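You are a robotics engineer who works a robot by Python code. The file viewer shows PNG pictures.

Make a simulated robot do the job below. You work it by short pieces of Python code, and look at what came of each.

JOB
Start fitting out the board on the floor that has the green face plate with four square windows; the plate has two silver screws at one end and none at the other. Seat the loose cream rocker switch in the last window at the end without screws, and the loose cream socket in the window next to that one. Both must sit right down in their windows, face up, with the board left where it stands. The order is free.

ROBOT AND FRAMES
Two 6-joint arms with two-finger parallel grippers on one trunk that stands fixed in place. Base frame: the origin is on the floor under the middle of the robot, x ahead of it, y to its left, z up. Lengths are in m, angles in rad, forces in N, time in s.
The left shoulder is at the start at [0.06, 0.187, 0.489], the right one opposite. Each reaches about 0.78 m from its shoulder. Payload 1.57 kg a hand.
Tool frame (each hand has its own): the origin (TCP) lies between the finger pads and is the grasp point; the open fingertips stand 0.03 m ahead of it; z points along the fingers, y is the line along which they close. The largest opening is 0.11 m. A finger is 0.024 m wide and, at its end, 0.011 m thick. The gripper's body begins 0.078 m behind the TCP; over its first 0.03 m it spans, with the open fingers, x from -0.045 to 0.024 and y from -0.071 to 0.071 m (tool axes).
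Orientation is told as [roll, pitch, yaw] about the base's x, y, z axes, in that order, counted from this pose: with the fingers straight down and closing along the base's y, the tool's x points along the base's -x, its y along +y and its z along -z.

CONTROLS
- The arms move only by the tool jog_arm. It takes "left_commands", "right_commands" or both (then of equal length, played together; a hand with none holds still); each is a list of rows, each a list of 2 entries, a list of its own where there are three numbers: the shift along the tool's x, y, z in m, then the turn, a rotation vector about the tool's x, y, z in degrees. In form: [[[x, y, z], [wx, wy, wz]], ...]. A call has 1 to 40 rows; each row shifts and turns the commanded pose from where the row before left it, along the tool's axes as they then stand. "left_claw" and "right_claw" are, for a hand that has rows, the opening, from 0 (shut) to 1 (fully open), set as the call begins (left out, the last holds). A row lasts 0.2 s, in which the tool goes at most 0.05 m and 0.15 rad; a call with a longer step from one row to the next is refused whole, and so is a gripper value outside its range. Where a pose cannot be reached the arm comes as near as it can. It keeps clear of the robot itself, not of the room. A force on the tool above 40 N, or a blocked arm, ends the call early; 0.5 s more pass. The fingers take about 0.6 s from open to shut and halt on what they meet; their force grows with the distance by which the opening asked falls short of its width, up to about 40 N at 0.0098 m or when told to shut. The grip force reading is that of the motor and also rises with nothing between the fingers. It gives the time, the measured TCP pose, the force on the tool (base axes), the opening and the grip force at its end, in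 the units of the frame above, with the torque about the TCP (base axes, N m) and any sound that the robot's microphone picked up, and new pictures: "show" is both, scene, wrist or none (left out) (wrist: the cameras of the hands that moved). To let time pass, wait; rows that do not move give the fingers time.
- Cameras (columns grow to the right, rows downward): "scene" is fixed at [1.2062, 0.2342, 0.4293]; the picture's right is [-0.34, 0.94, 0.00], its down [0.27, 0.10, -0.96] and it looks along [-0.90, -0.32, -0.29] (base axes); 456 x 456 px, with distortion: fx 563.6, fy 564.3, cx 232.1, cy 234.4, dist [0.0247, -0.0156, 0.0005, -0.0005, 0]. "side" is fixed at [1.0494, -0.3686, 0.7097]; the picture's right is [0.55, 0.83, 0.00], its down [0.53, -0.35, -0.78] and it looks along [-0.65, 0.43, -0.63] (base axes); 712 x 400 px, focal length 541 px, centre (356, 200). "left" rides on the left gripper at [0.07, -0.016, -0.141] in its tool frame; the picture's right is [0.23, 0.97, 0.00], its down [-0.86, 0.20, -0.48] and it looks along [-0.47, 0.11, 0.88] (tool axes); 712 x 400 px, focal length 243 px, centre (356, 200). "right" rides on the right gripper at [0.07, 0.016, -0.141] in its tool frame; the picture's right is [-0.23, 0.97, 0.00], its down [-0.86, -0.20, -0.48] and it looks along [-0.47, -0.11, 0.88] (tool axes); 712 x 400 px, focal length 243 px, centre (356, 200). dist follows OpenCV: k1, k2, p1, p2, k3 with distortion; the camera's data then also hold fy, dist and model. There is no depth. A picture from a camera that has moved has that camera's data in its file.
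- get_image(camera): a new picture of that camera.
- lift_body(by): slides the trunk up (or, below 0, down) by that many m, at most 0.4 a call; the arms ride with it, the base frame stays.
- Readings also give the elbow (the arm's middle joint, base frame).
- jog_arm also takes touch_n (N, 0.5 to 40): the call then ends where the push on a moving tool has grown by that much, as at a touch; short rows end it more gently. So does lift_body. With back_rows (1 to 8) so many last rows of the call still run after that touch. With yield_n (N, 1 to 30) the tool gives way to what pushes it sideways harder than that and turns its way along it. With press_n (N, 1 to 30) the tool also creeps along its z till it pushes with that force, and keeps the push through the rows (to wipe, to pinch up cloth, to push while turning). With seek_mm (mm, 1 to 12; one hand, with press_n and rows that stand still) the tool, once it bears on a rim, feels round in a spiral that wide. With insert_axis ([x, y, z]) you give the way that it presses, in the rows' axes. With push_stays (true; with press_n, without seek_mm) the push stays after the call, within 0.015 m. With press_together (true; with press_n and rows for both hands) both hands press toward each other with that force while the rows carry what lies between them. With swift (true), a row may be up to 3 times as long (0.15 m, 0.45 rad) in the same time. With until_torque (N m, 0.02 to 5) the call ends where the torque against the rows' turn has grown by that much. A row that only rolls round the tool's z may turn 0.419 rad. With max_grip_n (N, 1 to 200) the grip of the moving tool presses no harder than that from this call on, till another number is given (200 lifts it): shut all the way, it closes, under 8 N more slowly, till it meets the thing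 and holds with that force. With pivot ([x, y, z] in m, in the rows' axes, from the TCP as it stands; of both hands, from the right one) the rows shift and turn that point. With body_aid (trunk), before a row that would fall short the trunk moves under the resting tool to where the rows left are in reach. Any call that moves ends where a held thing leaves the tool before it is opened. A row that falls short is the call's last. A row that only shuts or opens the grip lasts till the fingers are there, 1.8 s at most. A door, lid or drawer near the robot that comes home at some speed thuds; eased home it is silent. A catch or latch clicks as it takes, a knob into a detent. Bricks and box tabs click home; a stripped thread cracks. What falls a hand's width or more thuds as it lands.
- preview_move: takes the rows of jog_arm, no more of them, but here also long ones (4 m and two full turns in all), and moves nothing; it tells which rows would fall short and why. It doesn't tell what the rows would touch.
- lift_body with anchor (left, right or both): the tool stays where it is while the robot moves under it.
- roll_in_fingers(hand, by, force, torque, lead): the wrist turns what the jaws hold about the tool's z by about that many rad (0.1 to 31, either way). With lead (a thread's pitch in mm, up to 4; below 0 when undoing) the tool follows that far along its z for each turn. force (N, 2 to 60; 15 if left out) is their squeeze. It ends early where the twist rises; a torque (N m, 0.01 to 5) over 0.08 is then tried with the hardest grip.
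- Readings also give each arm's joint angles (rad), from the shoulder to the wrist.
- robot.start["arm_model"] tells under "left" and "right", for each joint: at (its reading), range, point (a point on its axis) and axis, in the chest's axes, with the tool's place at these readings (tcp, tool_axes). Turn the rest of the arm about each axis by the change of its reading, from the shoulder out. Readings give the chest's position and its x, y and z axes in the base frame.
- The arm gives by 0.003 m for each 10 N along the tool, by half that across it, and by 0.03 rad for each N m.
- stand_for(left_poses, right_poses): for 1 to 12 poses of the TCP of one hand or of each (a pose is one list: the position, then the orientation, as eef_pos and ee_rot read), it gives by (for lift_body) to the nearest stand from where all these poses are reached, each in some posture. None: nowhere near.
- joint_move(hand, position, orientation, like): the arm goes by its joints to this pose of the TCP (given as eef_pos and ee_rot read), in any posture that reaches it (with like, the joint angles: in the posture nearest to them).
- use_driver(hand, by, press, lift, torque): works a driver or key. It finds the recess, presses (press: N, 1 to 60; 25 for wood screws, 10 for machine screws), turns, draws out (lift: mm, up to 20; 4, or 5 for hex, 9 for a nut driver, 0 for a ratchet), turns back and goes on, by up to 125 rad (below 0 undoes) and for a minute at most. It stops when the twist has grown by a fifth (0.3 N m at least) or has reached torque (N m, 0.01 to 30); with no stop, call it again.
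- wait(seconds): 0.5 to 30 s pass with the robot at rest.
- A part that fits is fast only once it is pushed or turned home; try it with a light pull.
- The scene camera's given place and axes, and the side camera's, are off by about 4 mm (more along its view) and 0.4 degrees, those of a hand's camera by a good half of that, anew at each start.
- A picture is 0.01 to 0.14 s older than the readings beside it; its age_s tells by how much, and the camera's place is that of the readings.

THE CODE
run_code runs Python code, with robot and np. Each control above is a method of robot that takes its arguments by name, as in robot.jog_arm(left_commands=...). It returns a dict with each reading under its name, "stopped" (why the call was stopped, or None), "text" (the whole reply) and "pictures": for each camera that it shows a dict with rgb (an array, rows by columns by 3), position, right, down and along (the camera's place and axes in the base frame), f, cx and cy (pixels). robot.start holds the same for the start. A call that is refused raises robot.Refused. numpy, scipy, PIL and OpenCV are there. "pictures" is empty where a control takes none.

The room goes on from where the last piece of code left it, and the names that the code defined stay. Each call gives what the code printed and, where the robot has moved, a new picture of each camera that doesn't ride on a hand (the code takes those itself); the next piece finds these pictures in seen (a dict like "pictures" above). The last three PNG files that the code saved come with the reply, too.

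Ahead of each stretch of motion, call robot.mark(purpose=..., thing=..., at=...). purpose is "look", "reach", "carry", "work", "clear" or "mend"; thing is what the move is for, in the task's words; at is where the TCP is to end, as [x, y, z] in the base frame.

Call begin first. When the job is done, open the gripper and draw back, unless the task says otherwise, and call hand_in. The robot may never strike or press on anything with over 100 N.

Request:
begin()

```text
The code runs in /workdir/runs/start0.
time_s: 0.0
left_eef_pos: [0.389, 0.1214, 0.3636]
left_ee_rot: [0.001, 0.0, 0.001]
left_ft_force: [0.1, 0.1, -0.3]
left_torque: [0.02, -0.01, 0.01]
left_width: 0.1101
left_gripper_force: 0.0
left_joint angles: [-0.201, 0.335, 0.0, 1.969, 0.0, 0.838, 0.201]
left_elbow: [0.1838, 0.1617, 0.7503]
right_eef_pos: [0.4118, -0.2562, 0.3632]
right_ee_rot: [0.001, 0.001, 0.0]
right_ft_force: [-0.3, 0.0, -1.5]
right_torque: [0.02, 0.01, 0.01]
right_width: 0.1099
right_gripper_force: 0.0
right_joint angles: [0.194, 0.407, 0.0, 1.852, 0.0, 0.883, -0.194]
right_elbow: [0.1981, -0.2136, 0.737]
trunk travel left (down, up): [-0.017, 0.973]
chest position: [-0.0006, 0.0, 0.4909]
chest axes: [[1.0, 0.0, -0.0006], [0.0, 1.0, 0.0002], [0.0006, -0.0002, 1.0]]
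at 0 s; pictures: scene, side
```

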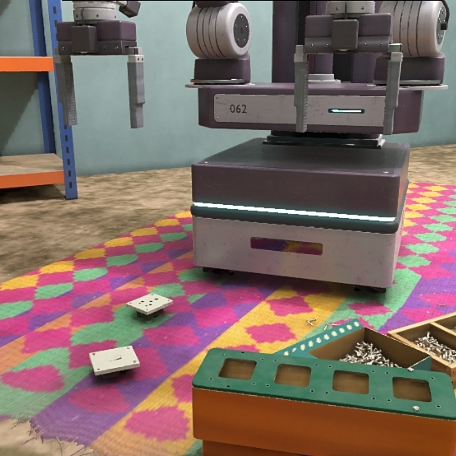

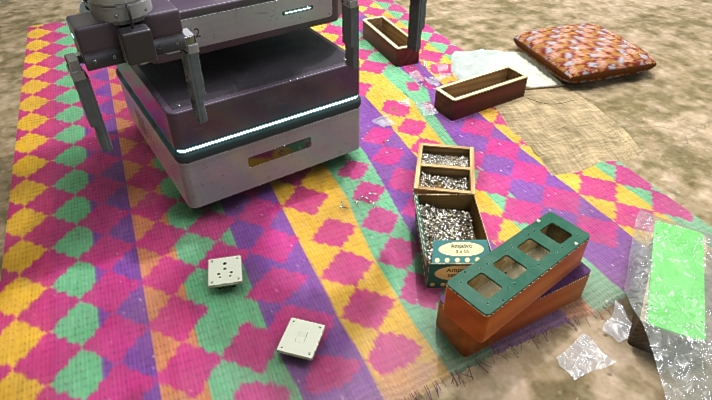

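```python
import cv2, pickle
from PIL import Image
print(robot.start.keys())
print(robot.start['arm_model'])
P0={}
for c in ['scene','side','left','right']:
    r=robot.get_image(camera=c)
    P0[c]=r['pictures'][c]
    print(c,{k:v for k,v in P0[c].items() if k!='rgb'})
def save(name,rgb,s=1,box=None):
    im=Image.fromarray(rgb)
    if box: im=im.crop(box)
    im=im.resize((int(im.width*s),int(im.height*s)),Image.BICUBIC)
    im.save(name)
save('l.png',P0['left']['rgb'],2)
save('r.png',P0['right']['rgb'],2)
save('s.png',P0['side']['rgb'],2)
```

```text
dict_keys(['stopped', 'text', 'time_s', 'left_eef_pos', 'left_ee_rot', 'left_ft_force', 'left_torque', 'left_width', 'left_gripper_force', 'left_joint angles', 'left_elbow', 'right_eef_pos', 'right_ee_rot', 'right_ft_force', 'right_torque', 'right_width', 'right_gripper_force', 'right_joint angles', 'right_elbow', 'trunk travel left (down, up)', 'chest position', 'chest axes', 'pictures', 'arm_model'])
{'left': {'at': [-0.20001, 0.33441, 0.0, 1.96943, 0.00017, 0.83776, 0.19984], 'range': [[-2.25147, 2.25147], [-0.31416, 2.70526], [0.0, 0.0], [0.03491, 2.56563], [-2.86234, 2.86234], [-0.95993, 2.00713], [-3.00197, 3.00197]], 'point': [[0.0598, 0.1874, -0.1019], [0.0597, 0.1875, -0.0019], [0.0873, 0.1819, 0.079], [0.1824, 0.1626, 0.257], [0.2629, 0.1463, 0.2281], [0.3874, 0.121, 0.1138], [0.3874, 0.121, 0.0438]], 'axis': [[-0.0006, 0.0002, 1.0], [0.1988, 0.98, -0.0001], [0.0, 0.0, 0.0], [0.1988, 0.98, -0.0001], [-0.7287, 0.1478, 0.6687], [0.1986, 0.9801, -0.0002], [-0.0005, 0.0003, 1.0]], 'slides': [False, False, False, False, False, False, False], 'tcp': [0.3875, 0.1209, -0.1292], 'tool_axes': [[-1.0, 0.0, -0.0005], [0.0, 1.0, -0.0003], [0.0005, -0.0003, -1.0]]}, 'right': {'at': [0.19338, 0.40614, 0.0, 1.85232, -0.00017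, 0.88331, -0.19338], 'range': [[-2.25147, 2.25147], [-0.31416, 2.70526], [0.0, 0.0], [0.03491, 2.56563], [-2.86234, 2.86234], [-0.95993, 2.00713], [-3.00197, 3.00197]], 'point': [[0.0598, -0.1873, -0.1019], [0.0597, -0.1873, -0.0019], [0.0929, -0.1938, 0.0769], [0.2004, -0.2148, 0.2475], [0.2822, -0.2309, 0.2223], [0.4119, -0.2563, 0.1139], [0.4119, -0.2563, 0.0439]], 'axis': [[0.0006, -0.0002, -1.0], [0.1922, 0.9813, -0.0001], [0.0, 0.0, 0.0], [0.1922, 0.9813, -0.0001], [0.7587, -0.1487, -0.6342], [0.1922, 0.9814, -0.0001], [0.0005, -0.0003, -1.0]], 'slides': [False, False, False, False, False, False, False], 'tcp': [0.412, -0.2563, -0.1291], 'tool_axes': [[-1.0, 0.0, -0.0005], [0.0, 1.0, -0.0003], [0.0005, -0.0003, -1.0]]}}
scene {'position': array([1.2062, 0.2342, 0.4293]), 'right': array([-0.3356,  0.942 ,  0.    ]), 'down': array([ 0.2741,  0.0977, -0.9567]), 'along': array([-0.9012, -0.3211, -0.291 ]), 'f': 563.6, 'cx': 232.1, 'cy': 234.4, 'fy': 564.3, 'dist': array([ 0.0247, -0.0156,  0.0005, -0.0005,  0.    ]), 'model': 'radial', 'age_s': 0.037}
side {'position': array([ 1.0494, -0.3686,  0.7097]), 'right': array([0.5511, 0.8345, 0.    ]), 'down': array([ 0.5268, -0.3479, -0.7755]), 'along': array([-0.6471,  0.4274, -0.6313]), 'f': 541.2, 'cx': 356.0, 'cy': 200.0, 'age_s': 0.04}
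left {'position': array([0.3189, 0.104 , 0.5037]), 'right': array([-2.271e-01,  9.739e-01,  4.000e-04]), 'down': array([0.8561, 0.1994, 0.4767]), 'along': array([ 0.4642,  0.1085, -0.8791]), 'f': 243.0, 'cx': 356.0, 'cy': 200.0, 'age_s': 0.032}
right {'position': array([ 0.341 , -0.2405,  0.5041]), 'right': array([2.284e-01, 9.735e-01, 3.000e-04]), 'down': array([ 0.8554, -0.2008,  0.4775]), 'along': array([ 0.465 , -0.1088, -0.8786]), 'f': 243.0, 'cx': 356.0, 'cy': 200.0, 'age_s': 0.04}
at 0 s; pictures: l.png, r.png, s.png
```

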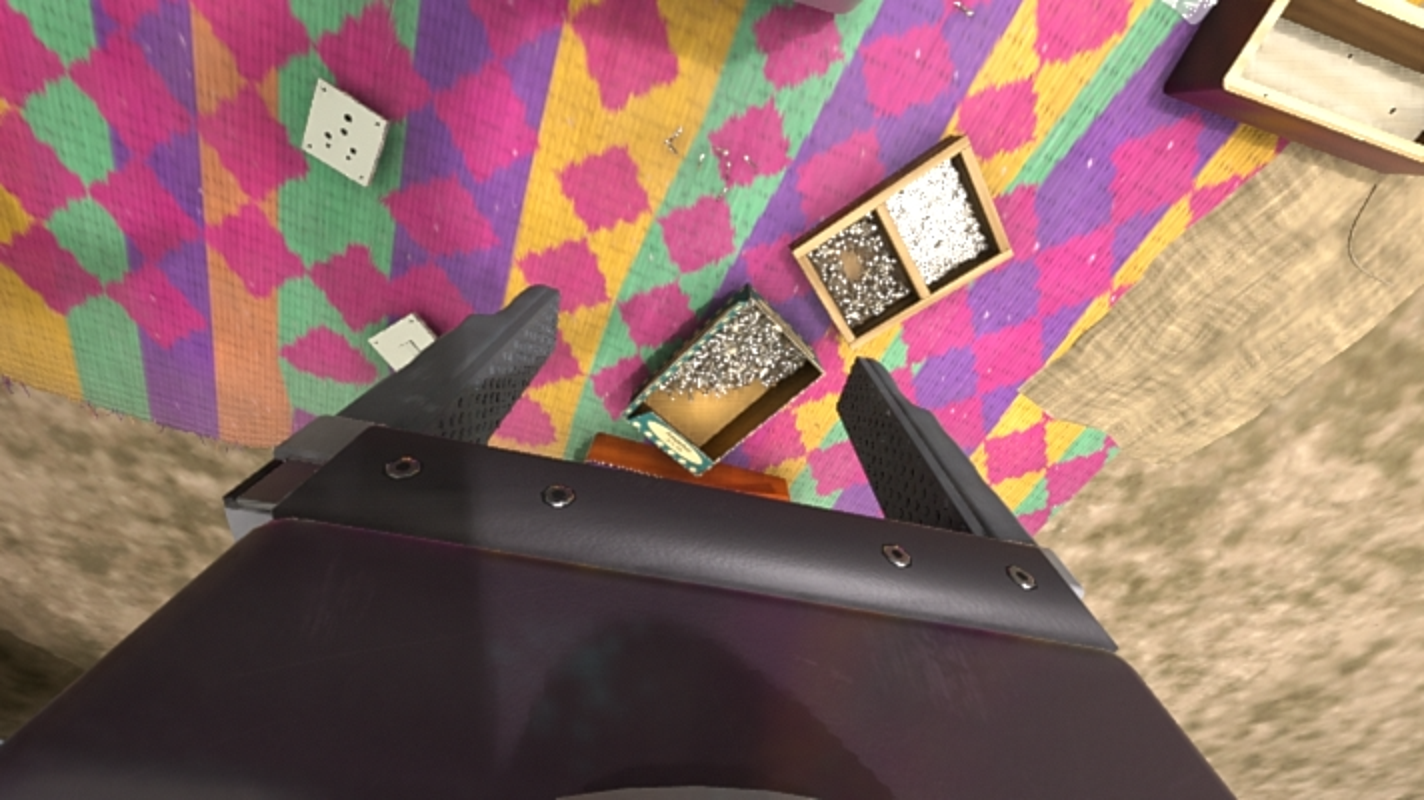

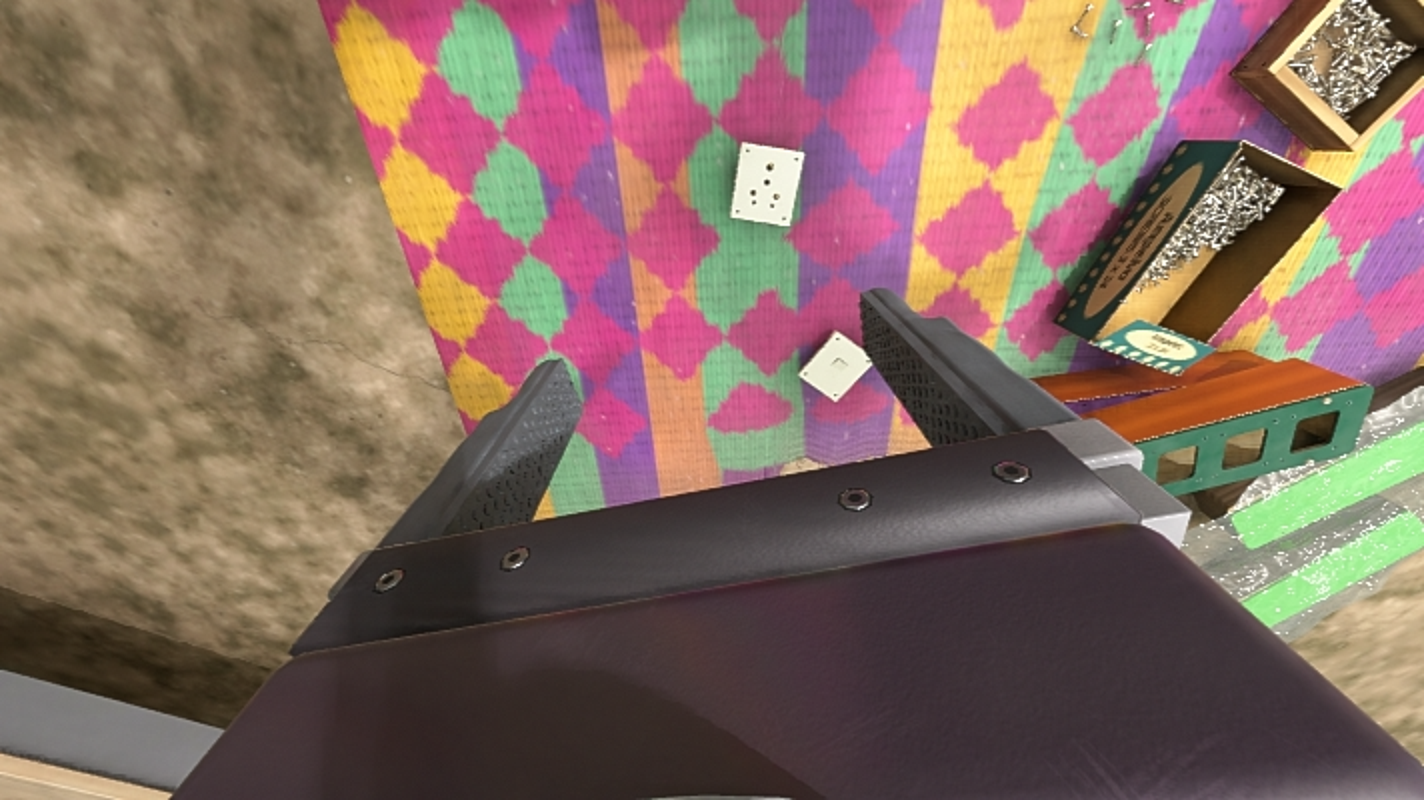

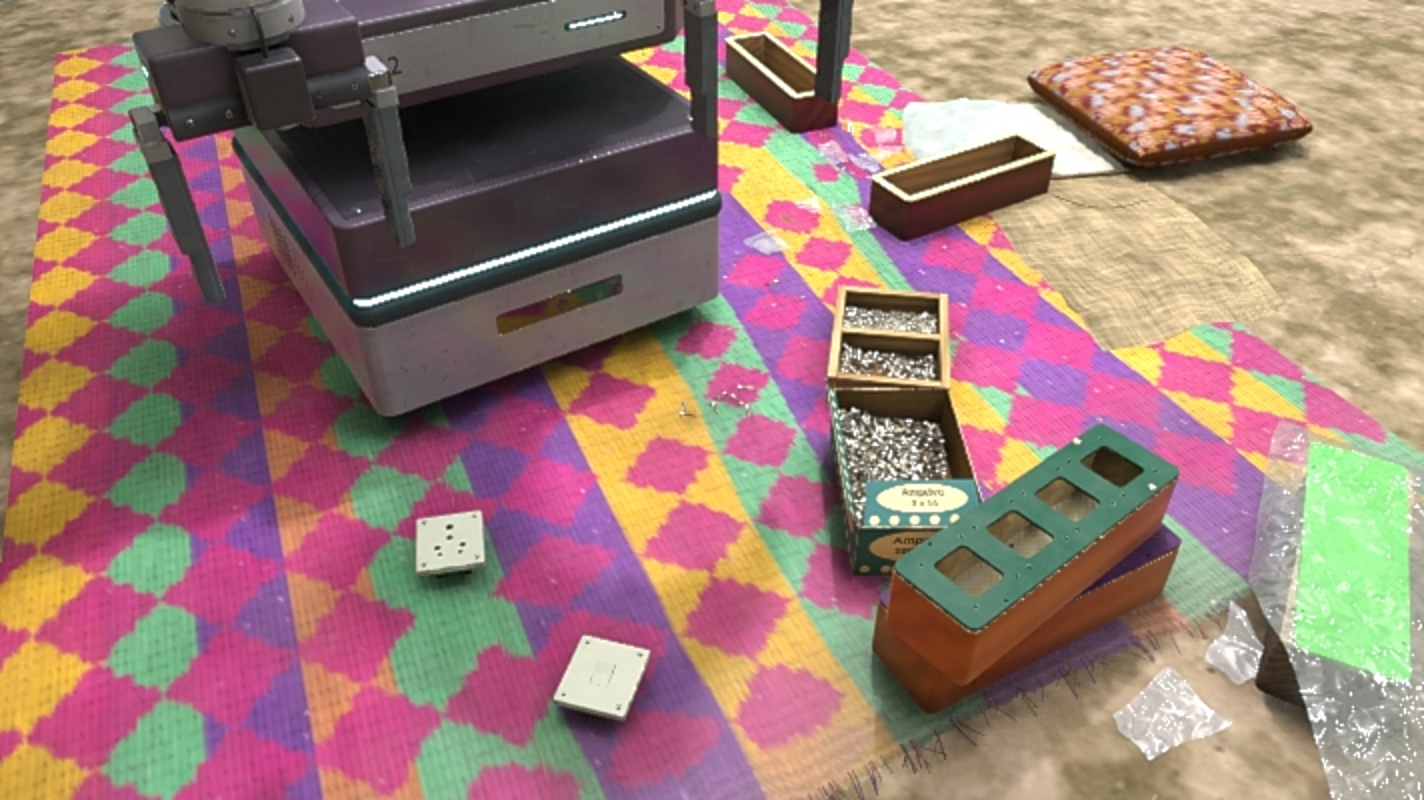

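```python
def grab(c,n=8):
    ims=[]
    for i in range(n):
        p=robot.get_image(camera=c)['pictures'][c]
        ims.append(p['rgb'].astype(float))
    p=dict(p); p['sd']=np.std(ims,0).mean(); p['rgb']=np.mean(ims,0).round().astype(np.uint8)
    return p
for c in P0:
    P0[c]=grab(c); print(c,P0[c]['sd'])
from PIL import ImageDraw
def zoom(name,rgb,box,s,step=10,pts=None):
    im=Image.fromarray(rgb).crop(box)
    im=im.resize((int(im.width*s),int(im.height*s)),Image.BICUBIC)
    d=ImageDraw.Draw(im)
    for x in range((box[0]//step+1)*step,box[2],step):
        X=(x-box[0]+0.5)*s
        d.line([(X,0),(X,8)],fill=(255,255,255)); d.text((X+2,8),str(x),fill=(255,255,255))
    for y in range((box[1]//step+1)*step,box[3],step):
        Y=(y-box[1]+0.5)*s
        d.line([(0,Y),(8,Y)],fill=(255,255,255)); d.text((10,Y-4),str(y),fill=(255,255,255))
    if pts is not None:
        for (x,y) in pts:
            X=(x-box[0]+0.5)*s;Y=(y-box[1]+0.5)*s
            d.line([(X-4,Y),(X+4,Y)],fill=(255,0,0));d.line([(X,Y-4),(X,Y+4)],fill=(255,0,0))
    im.save(name)
zoom('a.png',P0['side']['rgb'],(425,200,605,365),7)
zoom('b.png',P0['scene']['rgb'],(180,320,456,456),5)
zoom('c.png',P0['scene']['rgb'],(70,280,190,390),9)
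```

```text
scene 0.6887169876869045
side 0.7416637907487162
left 4.962154169383102
right 3.783636707396719
at 0 s; pictures: a.png, b.png, c.png
```

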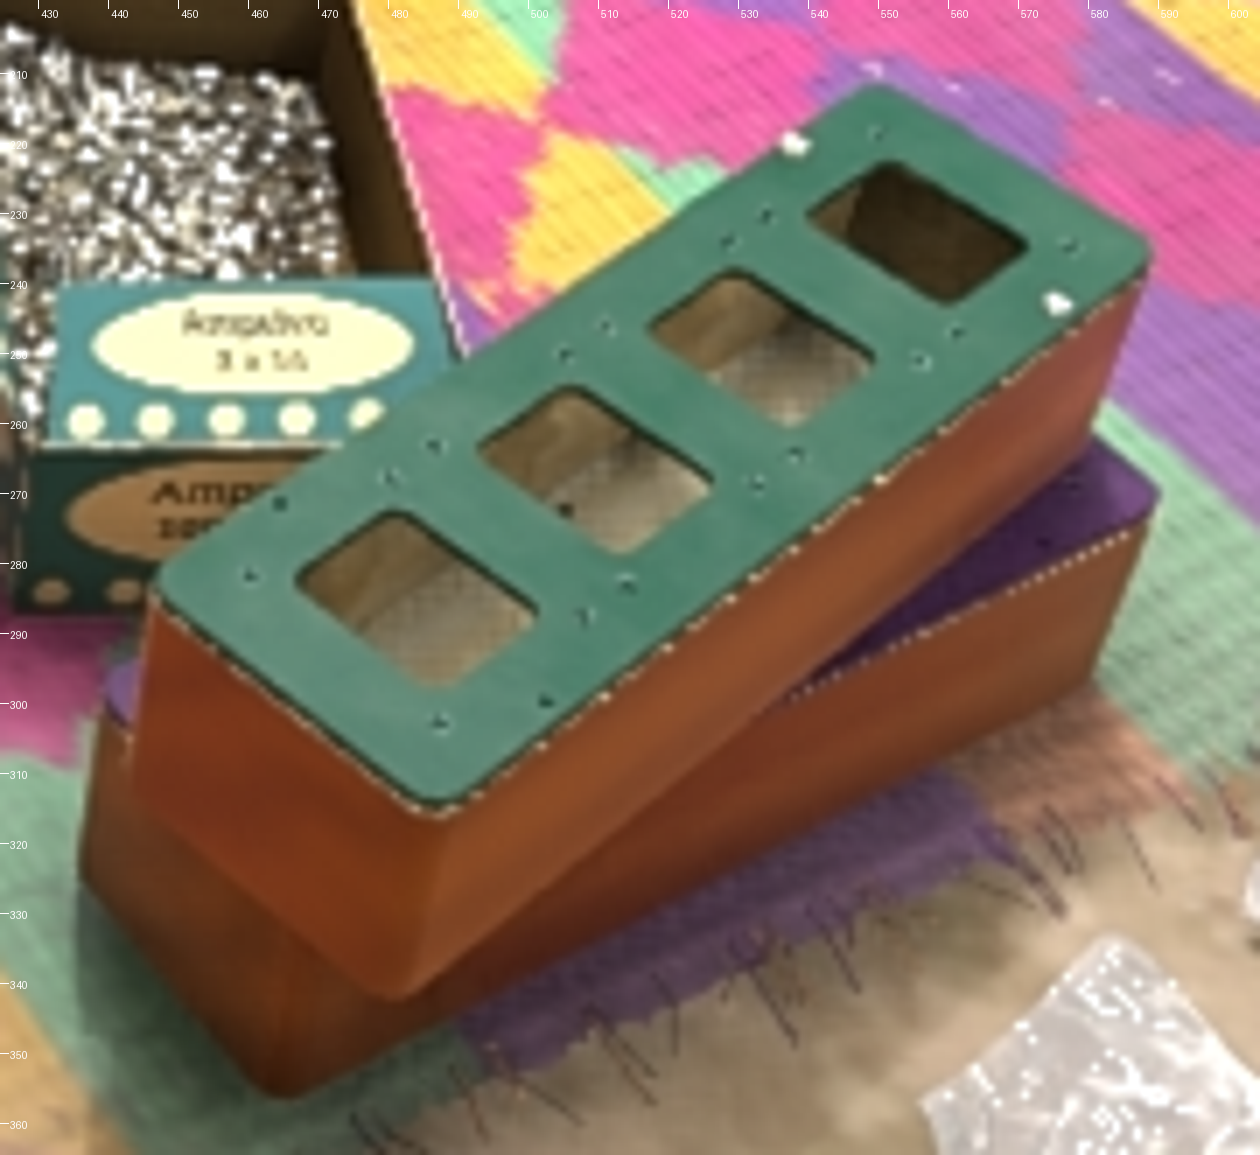

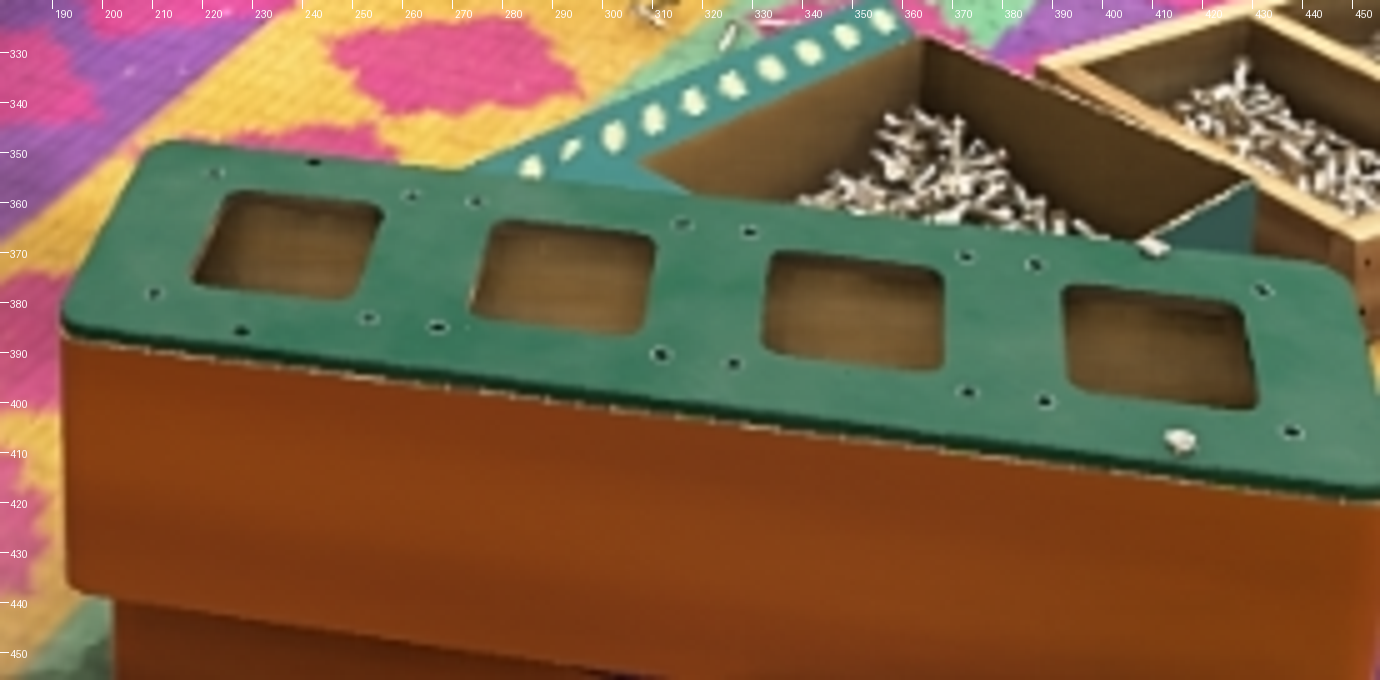

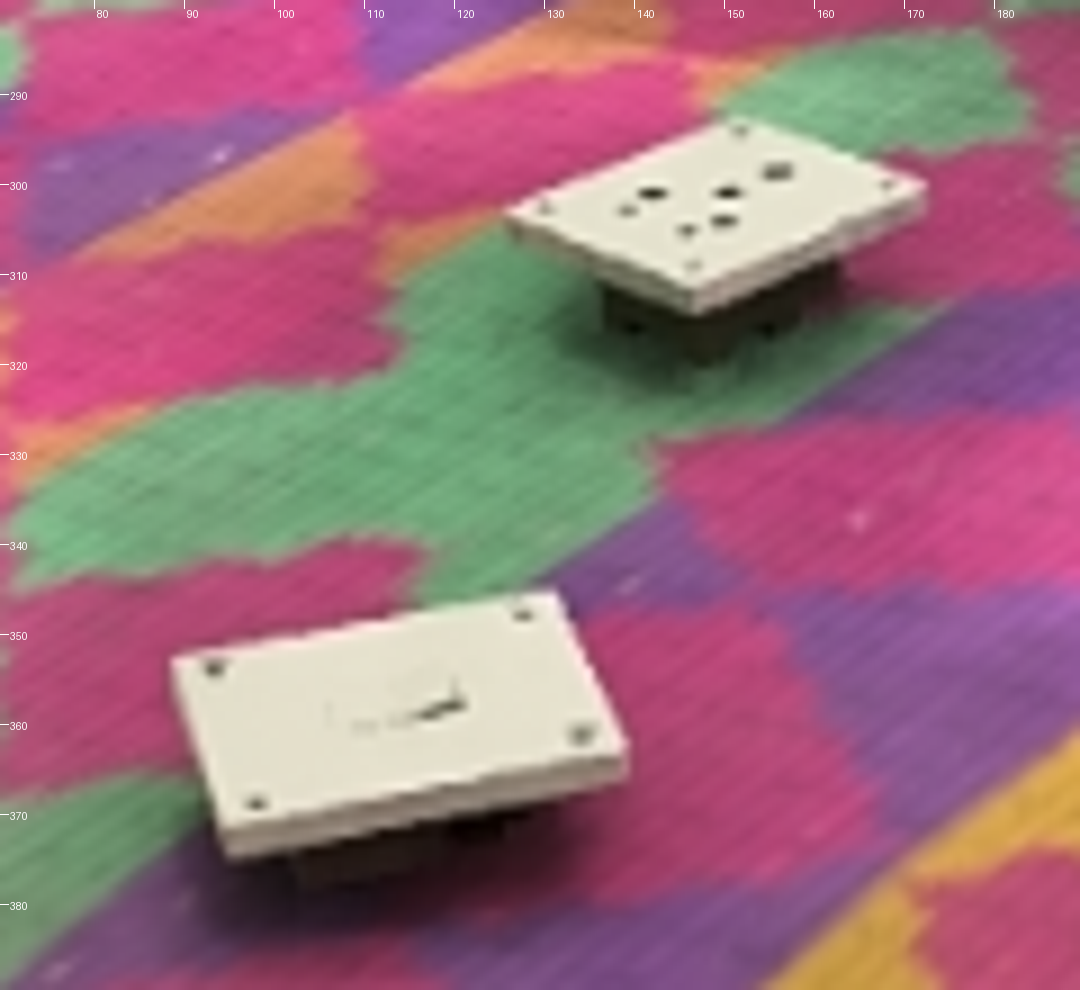

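```python
zoom('a.png',P0['side']['rgb'],(195,245,335,375),8)
zoom('b.png',P0['right']['rgb'],(350,60,450,210),8)
zoom('c.png',P0['left']['rgb'],(135,30,235,195),7)
```

```text
at 0 s; pictures: a.png, b.png, c.png
```

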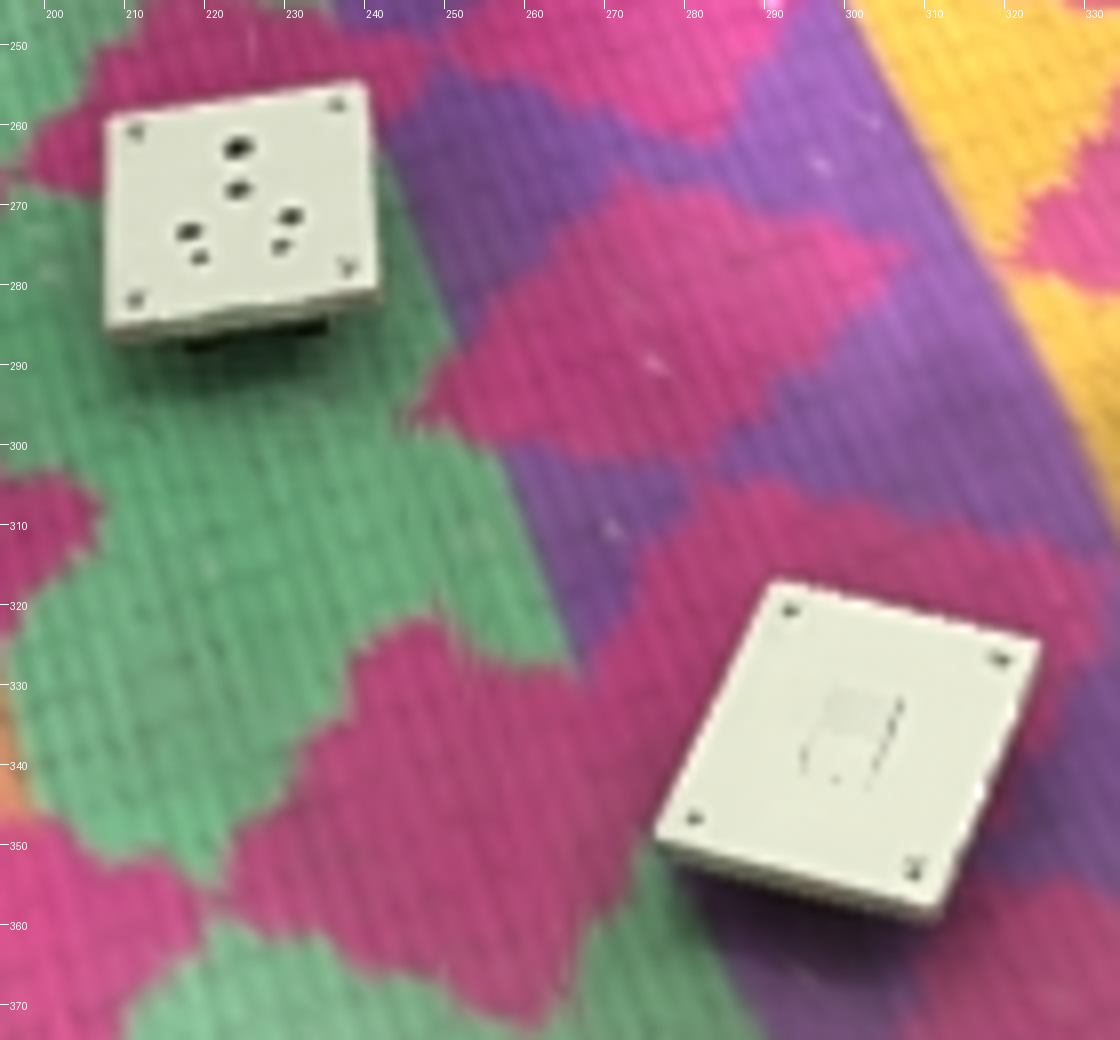

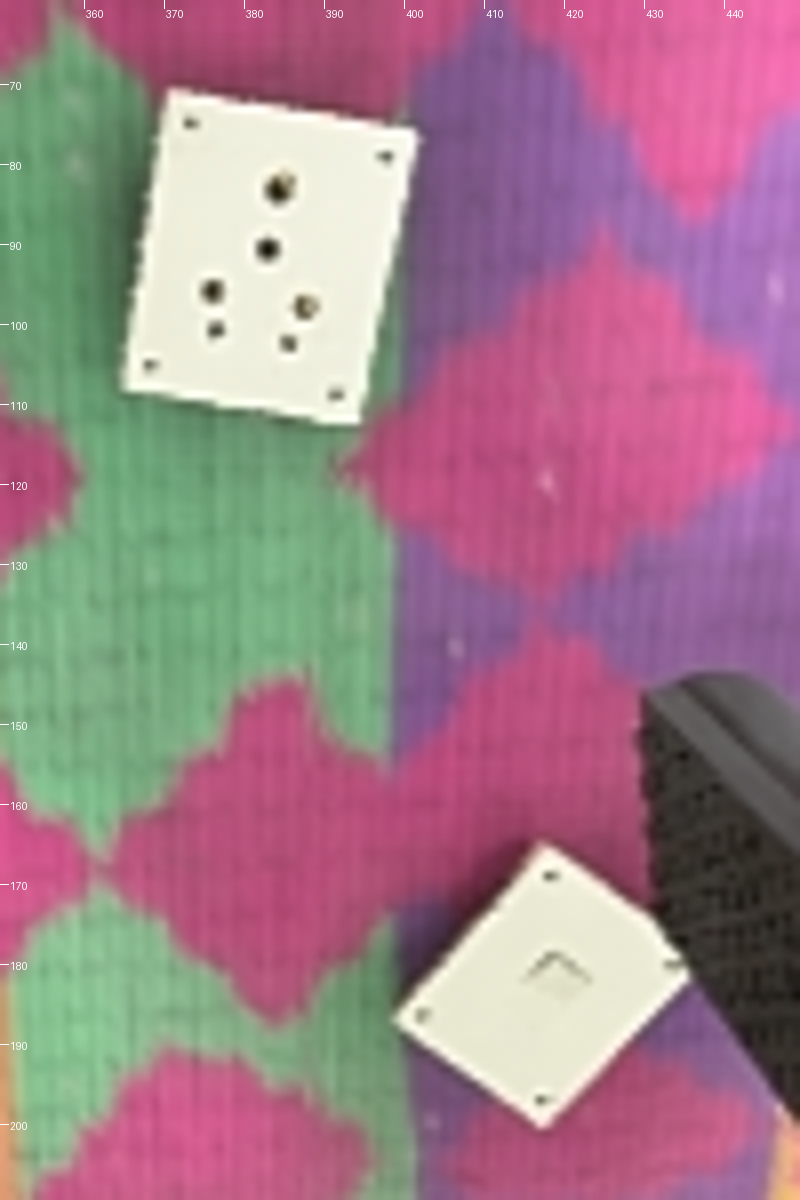

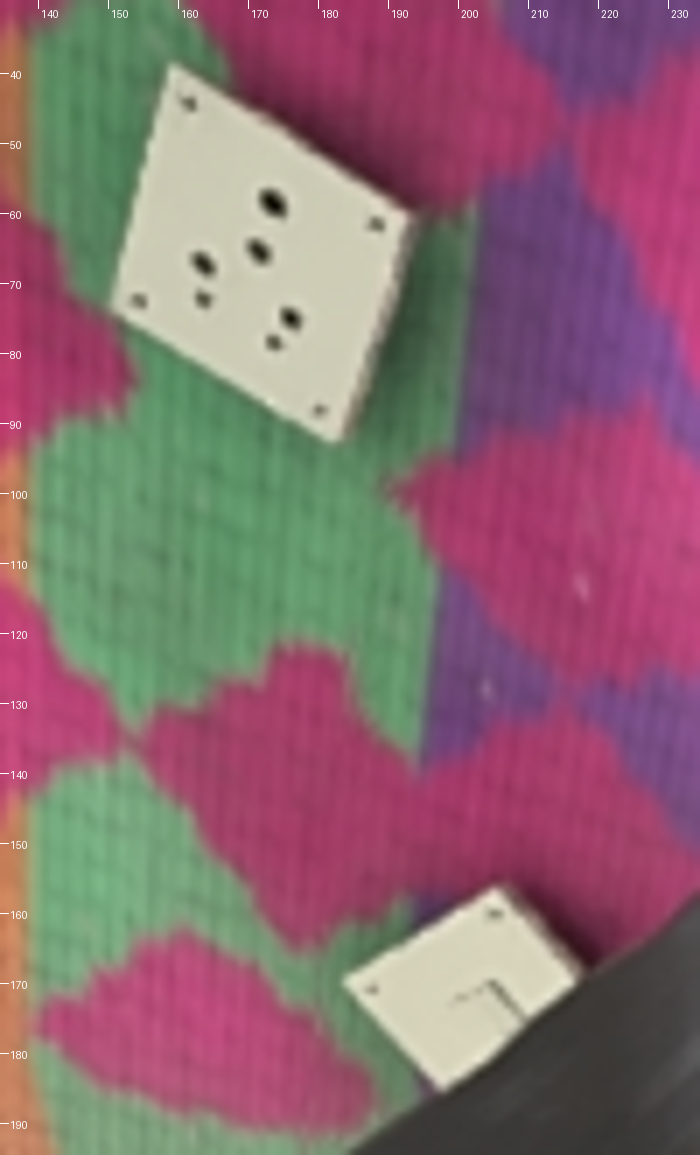

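```python
from scipy.spatial.transform import Rotation as Rot
from scipy.optimize import least_squares
def uz(box,s,pts): return [(box[0]+x/s-0.5,box[1]+y/s-0.5) for x,y in pts]
def camR(p):
    R=np.array([p['right'],p['down'],p['along']]).T
    u,_,vt=np.linalg.svd(R); return u@vt
def proj(p,X,d=np.zeros(6)):
    R=camR(p); pos=p['position']+R@d[:3]; R=R@Rot.from_rotvec(d[3:6]).as_matrix()
    Y=(np.atleast_2d(X)-pos)@R
    x=Y[:,0]/Y[:,2]; y=Y[:,1]/Y[:,2]
    if 'dist' in p:
        k1,k2,p1,p2,k3=p['dist']; r2=x*x+y*y; f=1+k1*r2+k2*r2**2+k3*r2**3
        x,y=x*f+2*p1*x*y+p2*(r2+2*x*x), y*f+p1*(r2+2*y*y)+2*p2*x*y
    return np.stack([p['f']*x+p['cx']-0.5,p.get('fy',p['f'])*y+p['cy']-0.5],1)
def ray(p,uv,d=np.zeros(6)):
    R=camR(p); pos=p['position']+R@d[:3]; R=R@Rot.from_rotvec(d[3:6]).as_matrix()
    uv=np.atleast_2d(np.array(uv,float))
    K=np.array([[p['f'],0,p['cx']-.5],[0,p.get('fy',p['f']),p['cy']-.5],[0,0,1]])
    n=cv2.undistortPoints(uv.reshape(-1,1,2),K,p.get('dist',np.zeros(5))).reshape(-1,2)
    v=np.c_[n,np.ones(len(n))]@R.T
    return pos,v
def onz(p,uv,z,d=np.zeros(6)):
    o,v=ray(p,uv,d); return o+v*((z-o[2])/v[:,2])[:,None]
views={c+'0':(c,P0[c]) for c in P0}
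obs=[]
def add(view,box,s,names,pts):
    for n,q in zip(names.split(),uz(box,s,pts)): obs.append((view,n,np.array(q)))
so='kA kB kC kD khA khB khC khD'
add('side0',(195,245),8,so,[(106,117),(364,81),(380,286),(105,328),(135,131),(337,104),(347,266),(135,299)])
add('right0',(350,60),8,so,[(168,89),(419,130),(359,425),(122,389),(191,123),(385,156),(336,394),(151,365)])
add('left0',(135,30),7,so,[(171,62),(411,214),(337,445),(109,310),(189,103),(376,223),(319,411),(139,301)])
add('scene0',(70,280),9,so,[(742,115),(929,181),(695,291),(503,211),(740,131),(887,185),(693,266),(545,208)])
sw='wP wQ wR wS whP whQ whR whS'
add('side0',(195,245),8,sw,[(773,578),(1043,642),(937,905),(654,832),(790,610),(1000,658),(914,868),(694,818)])
add('right0',(350,60),8,'wP wR wS whP whQ whR whS',[(543,841),(543,1130),(393,1019),(550,876),(673,964),(542,1100),(422,1015)])
add('left0',(135,30),7,'wP wS whP whS',[(498,886),(342,981),(495,913),(373,989)])
add('scene0',(70,280),9,sw,[(556,590),(628,745),(225,830),(172,659),(523,614),(581,735),(256,803),(214,667)])
bn=' '.join([f'n{i}' for i in range(8)]+[f'f{i}' for i in range(8)]+['sn','sf'])
add('side0',(425,200),7,bn,[(250,575),(390,477),(434,445),(565,354),(605,326),(728,241),(767,214),(876,132),(440,721),(584,616),(627,584),(757,484),(796,455),(920,360),(957,332),(1069,245),(280,502),(546,701)])
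add('scene0',(180,320),5,bn,[(215,173),(412,196),(475,202),(682,223),(750,232),(966,257),(1035,264),(1262,290),(154,293),(369,318),(438,327),(660,354),(734,363),(968,392),(1045,401),(1292,431),(314,162),(241,331)])
cams=['scene','side','left','right']
def bundle(obs,verbose=True):
    names=sorted({n for _,n,_ in obs})
    names=[n for n in names if sum(1 for o in obs if o[1]==n)>1]
    ob=[o for o in obs if o[1] in names]
    X0=[]
    for n in names:
        A=np.zeros((3,3));b=np.zeros(3)
        for v,m,q in ob:
            if m==n:
                o,d=ray(views[v][1],q); d=d[0]/np.linalg.norm(d); M=np.eye(3)-np.outer(d,d);A+=M;b+=M@o
        X0.append(np.linalg.solve(A,b))
    sig=np.array([[.003,.003,.005,.005,.005,.005]]*2+[[.0016,.0016,.0028,.003,.003,.003]]*2)
    byv={v:([names.index(o[1]) for o in ob if o[0]==v],np.array([o[2] for o in ob if o[0]==v])) for v in {o[0] for o in ob}}
    def res(x):
        D=x[:24].reshape(4,6); X=x[24:].reshape(-1,3)
        r=[(D/sig).ravel()]
        for v,(ix,q) in byv.items():
            c,p=views[v]; r.append(((proj(p,X[ix],D[cams.index(c)])-q)/0.3).ravel())
        return np.concatenate(r)
    s=least_squares(res,np.r_[np.zeros(24),np.ravel(X0)],x_scale=0.001)
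    D=dict(zip(cams,s.x[:24].reshape(4,6))); X=dict(zip(names,s.x[24:].reshape(-1,3)))
    if verbose:
        print('rms px',np.sqrt(np.mean(s.fun[24:]**2))*0.3)
        for c in D: print(c,D[c].round(4))
    return D,X
np.set_printoptions(precision=4,suppress=True)
D,X=bundle(obs)
for n in X: print(n,X[n])
def seg(a,b): 
    v=X[b]-X[a]; print(a,b,round(np.linalg.norm(v),4),round(np.degrees(np.arctan2(v[1],v[0])),1))
for a,b in [('kA','kB'),('kD','kC'),('kA','kD'),('kB','kC'),('wS','wP'),('wR','wQ'),('wP','wQ'),('wS','wR'),('khA','khB'),('khA','khD'),('whS','whP'),('whP','whQ'),('n0','n1'),('n0','f0'),('n0','n2'),('n0','n7'),('f0','f7'),('n2','n3'),('n3','f3')]: seg(a,b)
zoom('a.png',P0['right']['rgb'],(560,170,700,260),9)
```

```text
rms px 0.12488925397540661
scene [ 0.0006 -0.0008 -0.0005  0.0017  0.0076  0.0059]
side [-0.0009  0.001   0.0014 -0.0004  0.     -0.002 ]
left [ 0.0003  0.0004 -0.0002 -0.0007  0.0002  0.0003]
right [-0.0003 -0.0001  0.0004  0.0007  0.001  -0.0033]
f0 [0.7421 0.0506 0.1291]
f1 [0.7381 0.0941 0.1296]
f2 [0.7367 0.1078 0.1295]
f3 [0.7322 0.1507 0.1297]
f4 [0.7305 0.1646 0.1295]
f5 [0.7263 0.2078 0.13  ]
f6 [0.7247 0.2216 0.13  ]
f7 [0.7197 0.2648 0.1299]
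kA [ 0.3511 -0.2168  0.0306]
kB [ 0.371  -0.1654  0.0307]
kC [ 0.4286 -0.1874  0.0301]
kD [ 0.4087 -0.2394  0.0304]
khA [ 0.3586 -0.2134  0.0308]
khB [ 0.3745 -0.1733  0.0306]
khC [ 0.4209 -0.1912  0.031 ]
khD [ 0.405  -0.2317  0.0307]
n0 [0.6926 0.0455 0.129 ]
n1 [0.6881 0.0886 0.1289]
n2 [0.6869 0.1022 0.1294]
n3 [0.6824 0.1454 0.1298]
n4 [0.6808 0.1593 0.1295]
n5 [0.6764 0.2025 0.1295]
n6 [0.6755 0.2161 0.13  ]
n7 [0.6693 0.2595 0.1292]
sf [0.7498 0.0717 0.1292]
sn [0.6809 0.0643 0.129 ]
wP [ 0.5411 -0.1551  0.0296]
wQ [ 0.5842 -0.1186  0.0308]
wR [ 0.6246 -0.1651  0.0303]
wS [ 0.582  -0.2013  0.0304]
whP [ 0.5502 -0.1558  0.03  ]
whQ [ 0.5828 -0.1272  0.0303]
whR [ 0.6156 -0.1648  0.0301]
whS [ 0.5827 -0.1933  0.0302]
kA kB 0.0552 68.8
kD kC 0.0556 69.0
kA kD 0.0619 -21.4
kB kC 0.0617 -20.9
wS wP 0.0618 131.5
wR wQ 0.0616 131.0
wP wQ 0.0565 40.2
wS wR 0.0559 40.4
khA khB 0.0432 68.4
khA khD 0.0499 -21.5
whS whP 0.0496 130.9
whP whQ 0.0433 41.3
n0 n1 0.0433 96.0
n0 f0 0.0497 5.9
n0 n2 0.057 95.7
n0 n7 0.2153 96.2
f0 f7 0.2154 96.0
n2 n3 0.0434 96.0
n3 f3 0.0501 6.2
at 0 s; pictures: a.png
```

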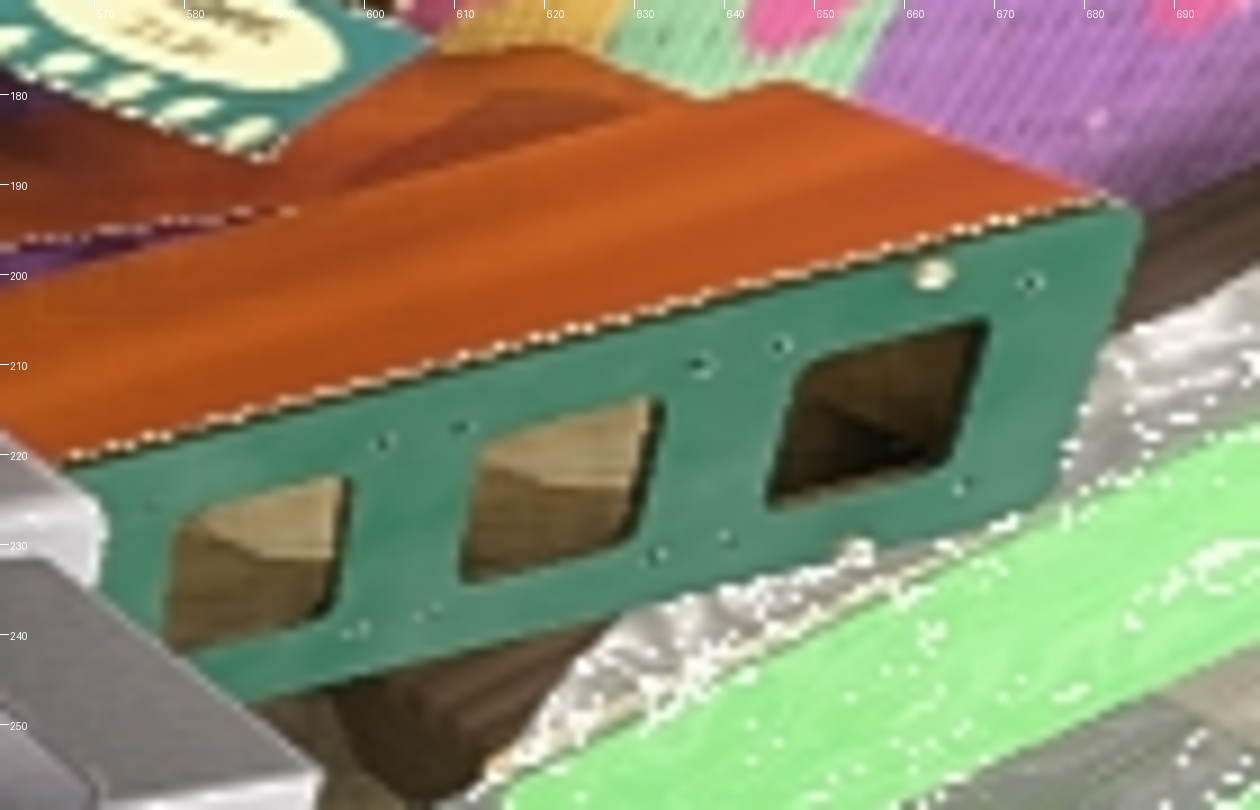

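```python
add('right0',(560,170),9,'n3 n4 n5 n6 n7 f5 f6 f7',[(382,442),(460,427),(699,363),(780,345),(1031,282),(655,554),(729,538),(965,485)])
D,X=bundle(obs)
W1=np.mean([X[n] for n in ['n0','n1','f0','f1']],0);W2=np.mean([X[n] for n in ['n2','n3','f2','f3']],0)
SK=np.mean([X[n] for n in so.split()],0);SW=np.mean([X[n] for n in sw.split()],0)
print(W1,W2,SK,SW)
by=np.radians(6.1); bu=np.array([np.cos(by),np.sin(by),0]); bv=np.array([-np.sin(by),np.cos(by),0])
def ortho(p,d,C,u,v,hu,hv,res=0.0002,grid=0.01):
    a=np.arange(-hu,hu+1e-9,res); b=np.arange(-hv,hv+1e-9,res)
    A,B=np.meshgrid(a,b,indexing='ij')
    Q=proj(p,C+A.reshape(-1,1)*u+B.reshape(-1,1)*v,d).astype(np.float32)
    im=cv2.remap(p['rgb'],Q[:,0].reshape(A.shape),Q[:,1].reshape(A.shape),cv2.INTER_CUBIC)
    if grid:
        for i in np.arange(-int(hu/grid),int(hu/grid)+1):
            for j in np.arange(-int(hv/grid),int(hv/grid)+1):
                cv2.circle(im,(int(round((j*grid+hv)/res)),int(round((i*grid+hu)/res))),2 if i==0 and j==0 else 1,(255,0,0),-1)
    return im
Image.fromarray(np.vstack([ortho(P0[c],D[c],W2,bu,bv,0.05,0.11) for c in ['side','scene']])).save('a.png')
zoom('b.png',P0['side']['rgb'],(55,10,225,165),6)
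im=(255*(P0['scene']['rgb']/255.)**0.5).astype(np.uint8)
zoom('c.png',im,(80,285,180,385),10)
print('base corner',onz(P0['side'],[(193,207),(358,148)],0.03,D['side']))
def Rtool(yaw,tilt): # tilt outward along yaw
    R0=np.diag([-1.,1,-1])
    return Rot.from_euler('xyz',[0,-np.radians(tilt),np.radians(yaw)]).as_matrix()@R0
def rpy(R): return Rot.from_matrix(R@np.diag([-1.,1,-1])).as_euler('xyz')
def Rof(e): return Rot.from_euler('xyz',e).as_matrix()@np.diag([-1.,1,-1])
for t in [0,20,25,30,35,40,45]:
    out=[]
    for C,y in [(W1,6.1),(W2,6.1),(SK,-21.2),(SW,-49.1)]:
        R=Rtool(y,t); p=C-0.025*R[:,2]
        for h in ['left','right']:
            r=robot.stand_for(**{h+'_poses':[list(p)+list(rpy(R)),list(p+[0,0,0.04])+list(rpy(R))]})
            out.append(r.get('by'))
    print(t,out)
print(r)
```

```text
rms px 0.13531931546463044
scene [ 0.0015 -0.0007 -0.0007  0.0024  0.007   0.0084]
side [-0.0008  0.0016  0.0031  0.0006 -0.0005 -0.0015]
left [ 0.0002  0.0006 -0.0004 -0.001  -0.0002  0.0002]
right [-0.0005 -0.0001  0.      0.0003  0.0016 -0.0021]
[0.7143 0.0697 0.1289] [0.7084 0.1266 0.1291] [ 0.3899 -0.2022  0.0316] [ 0.5828 -0.1601  0.0312]
base corner [[ 0.1988 -0.1876  0.03  ]
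 [ 0.2033  0.1951  0.03  ]]
0 [None, None, None, None, None, 0.0, None, None]
20 [None, None, None, None, 0.0, 0.0, None, None]
25 [None, None, None, None, 0.0, 0.0, None, 0.0]
30 [None, None, None, None, None, 0.0, None, 0.0]
35 [None, None, None, None, None, None, None, 0.0]
40 [None, None, 0.0, None, None, None, None, 0.0]
45 [None, None, 0.0, None, None, None, None, 0.0]
{'stopped': None, 'text': 'by: 0.0', 'by': 0.0, 'pictures': {}}
at 0 s; pictures: scene, side, a.png, b.png, c.png
```

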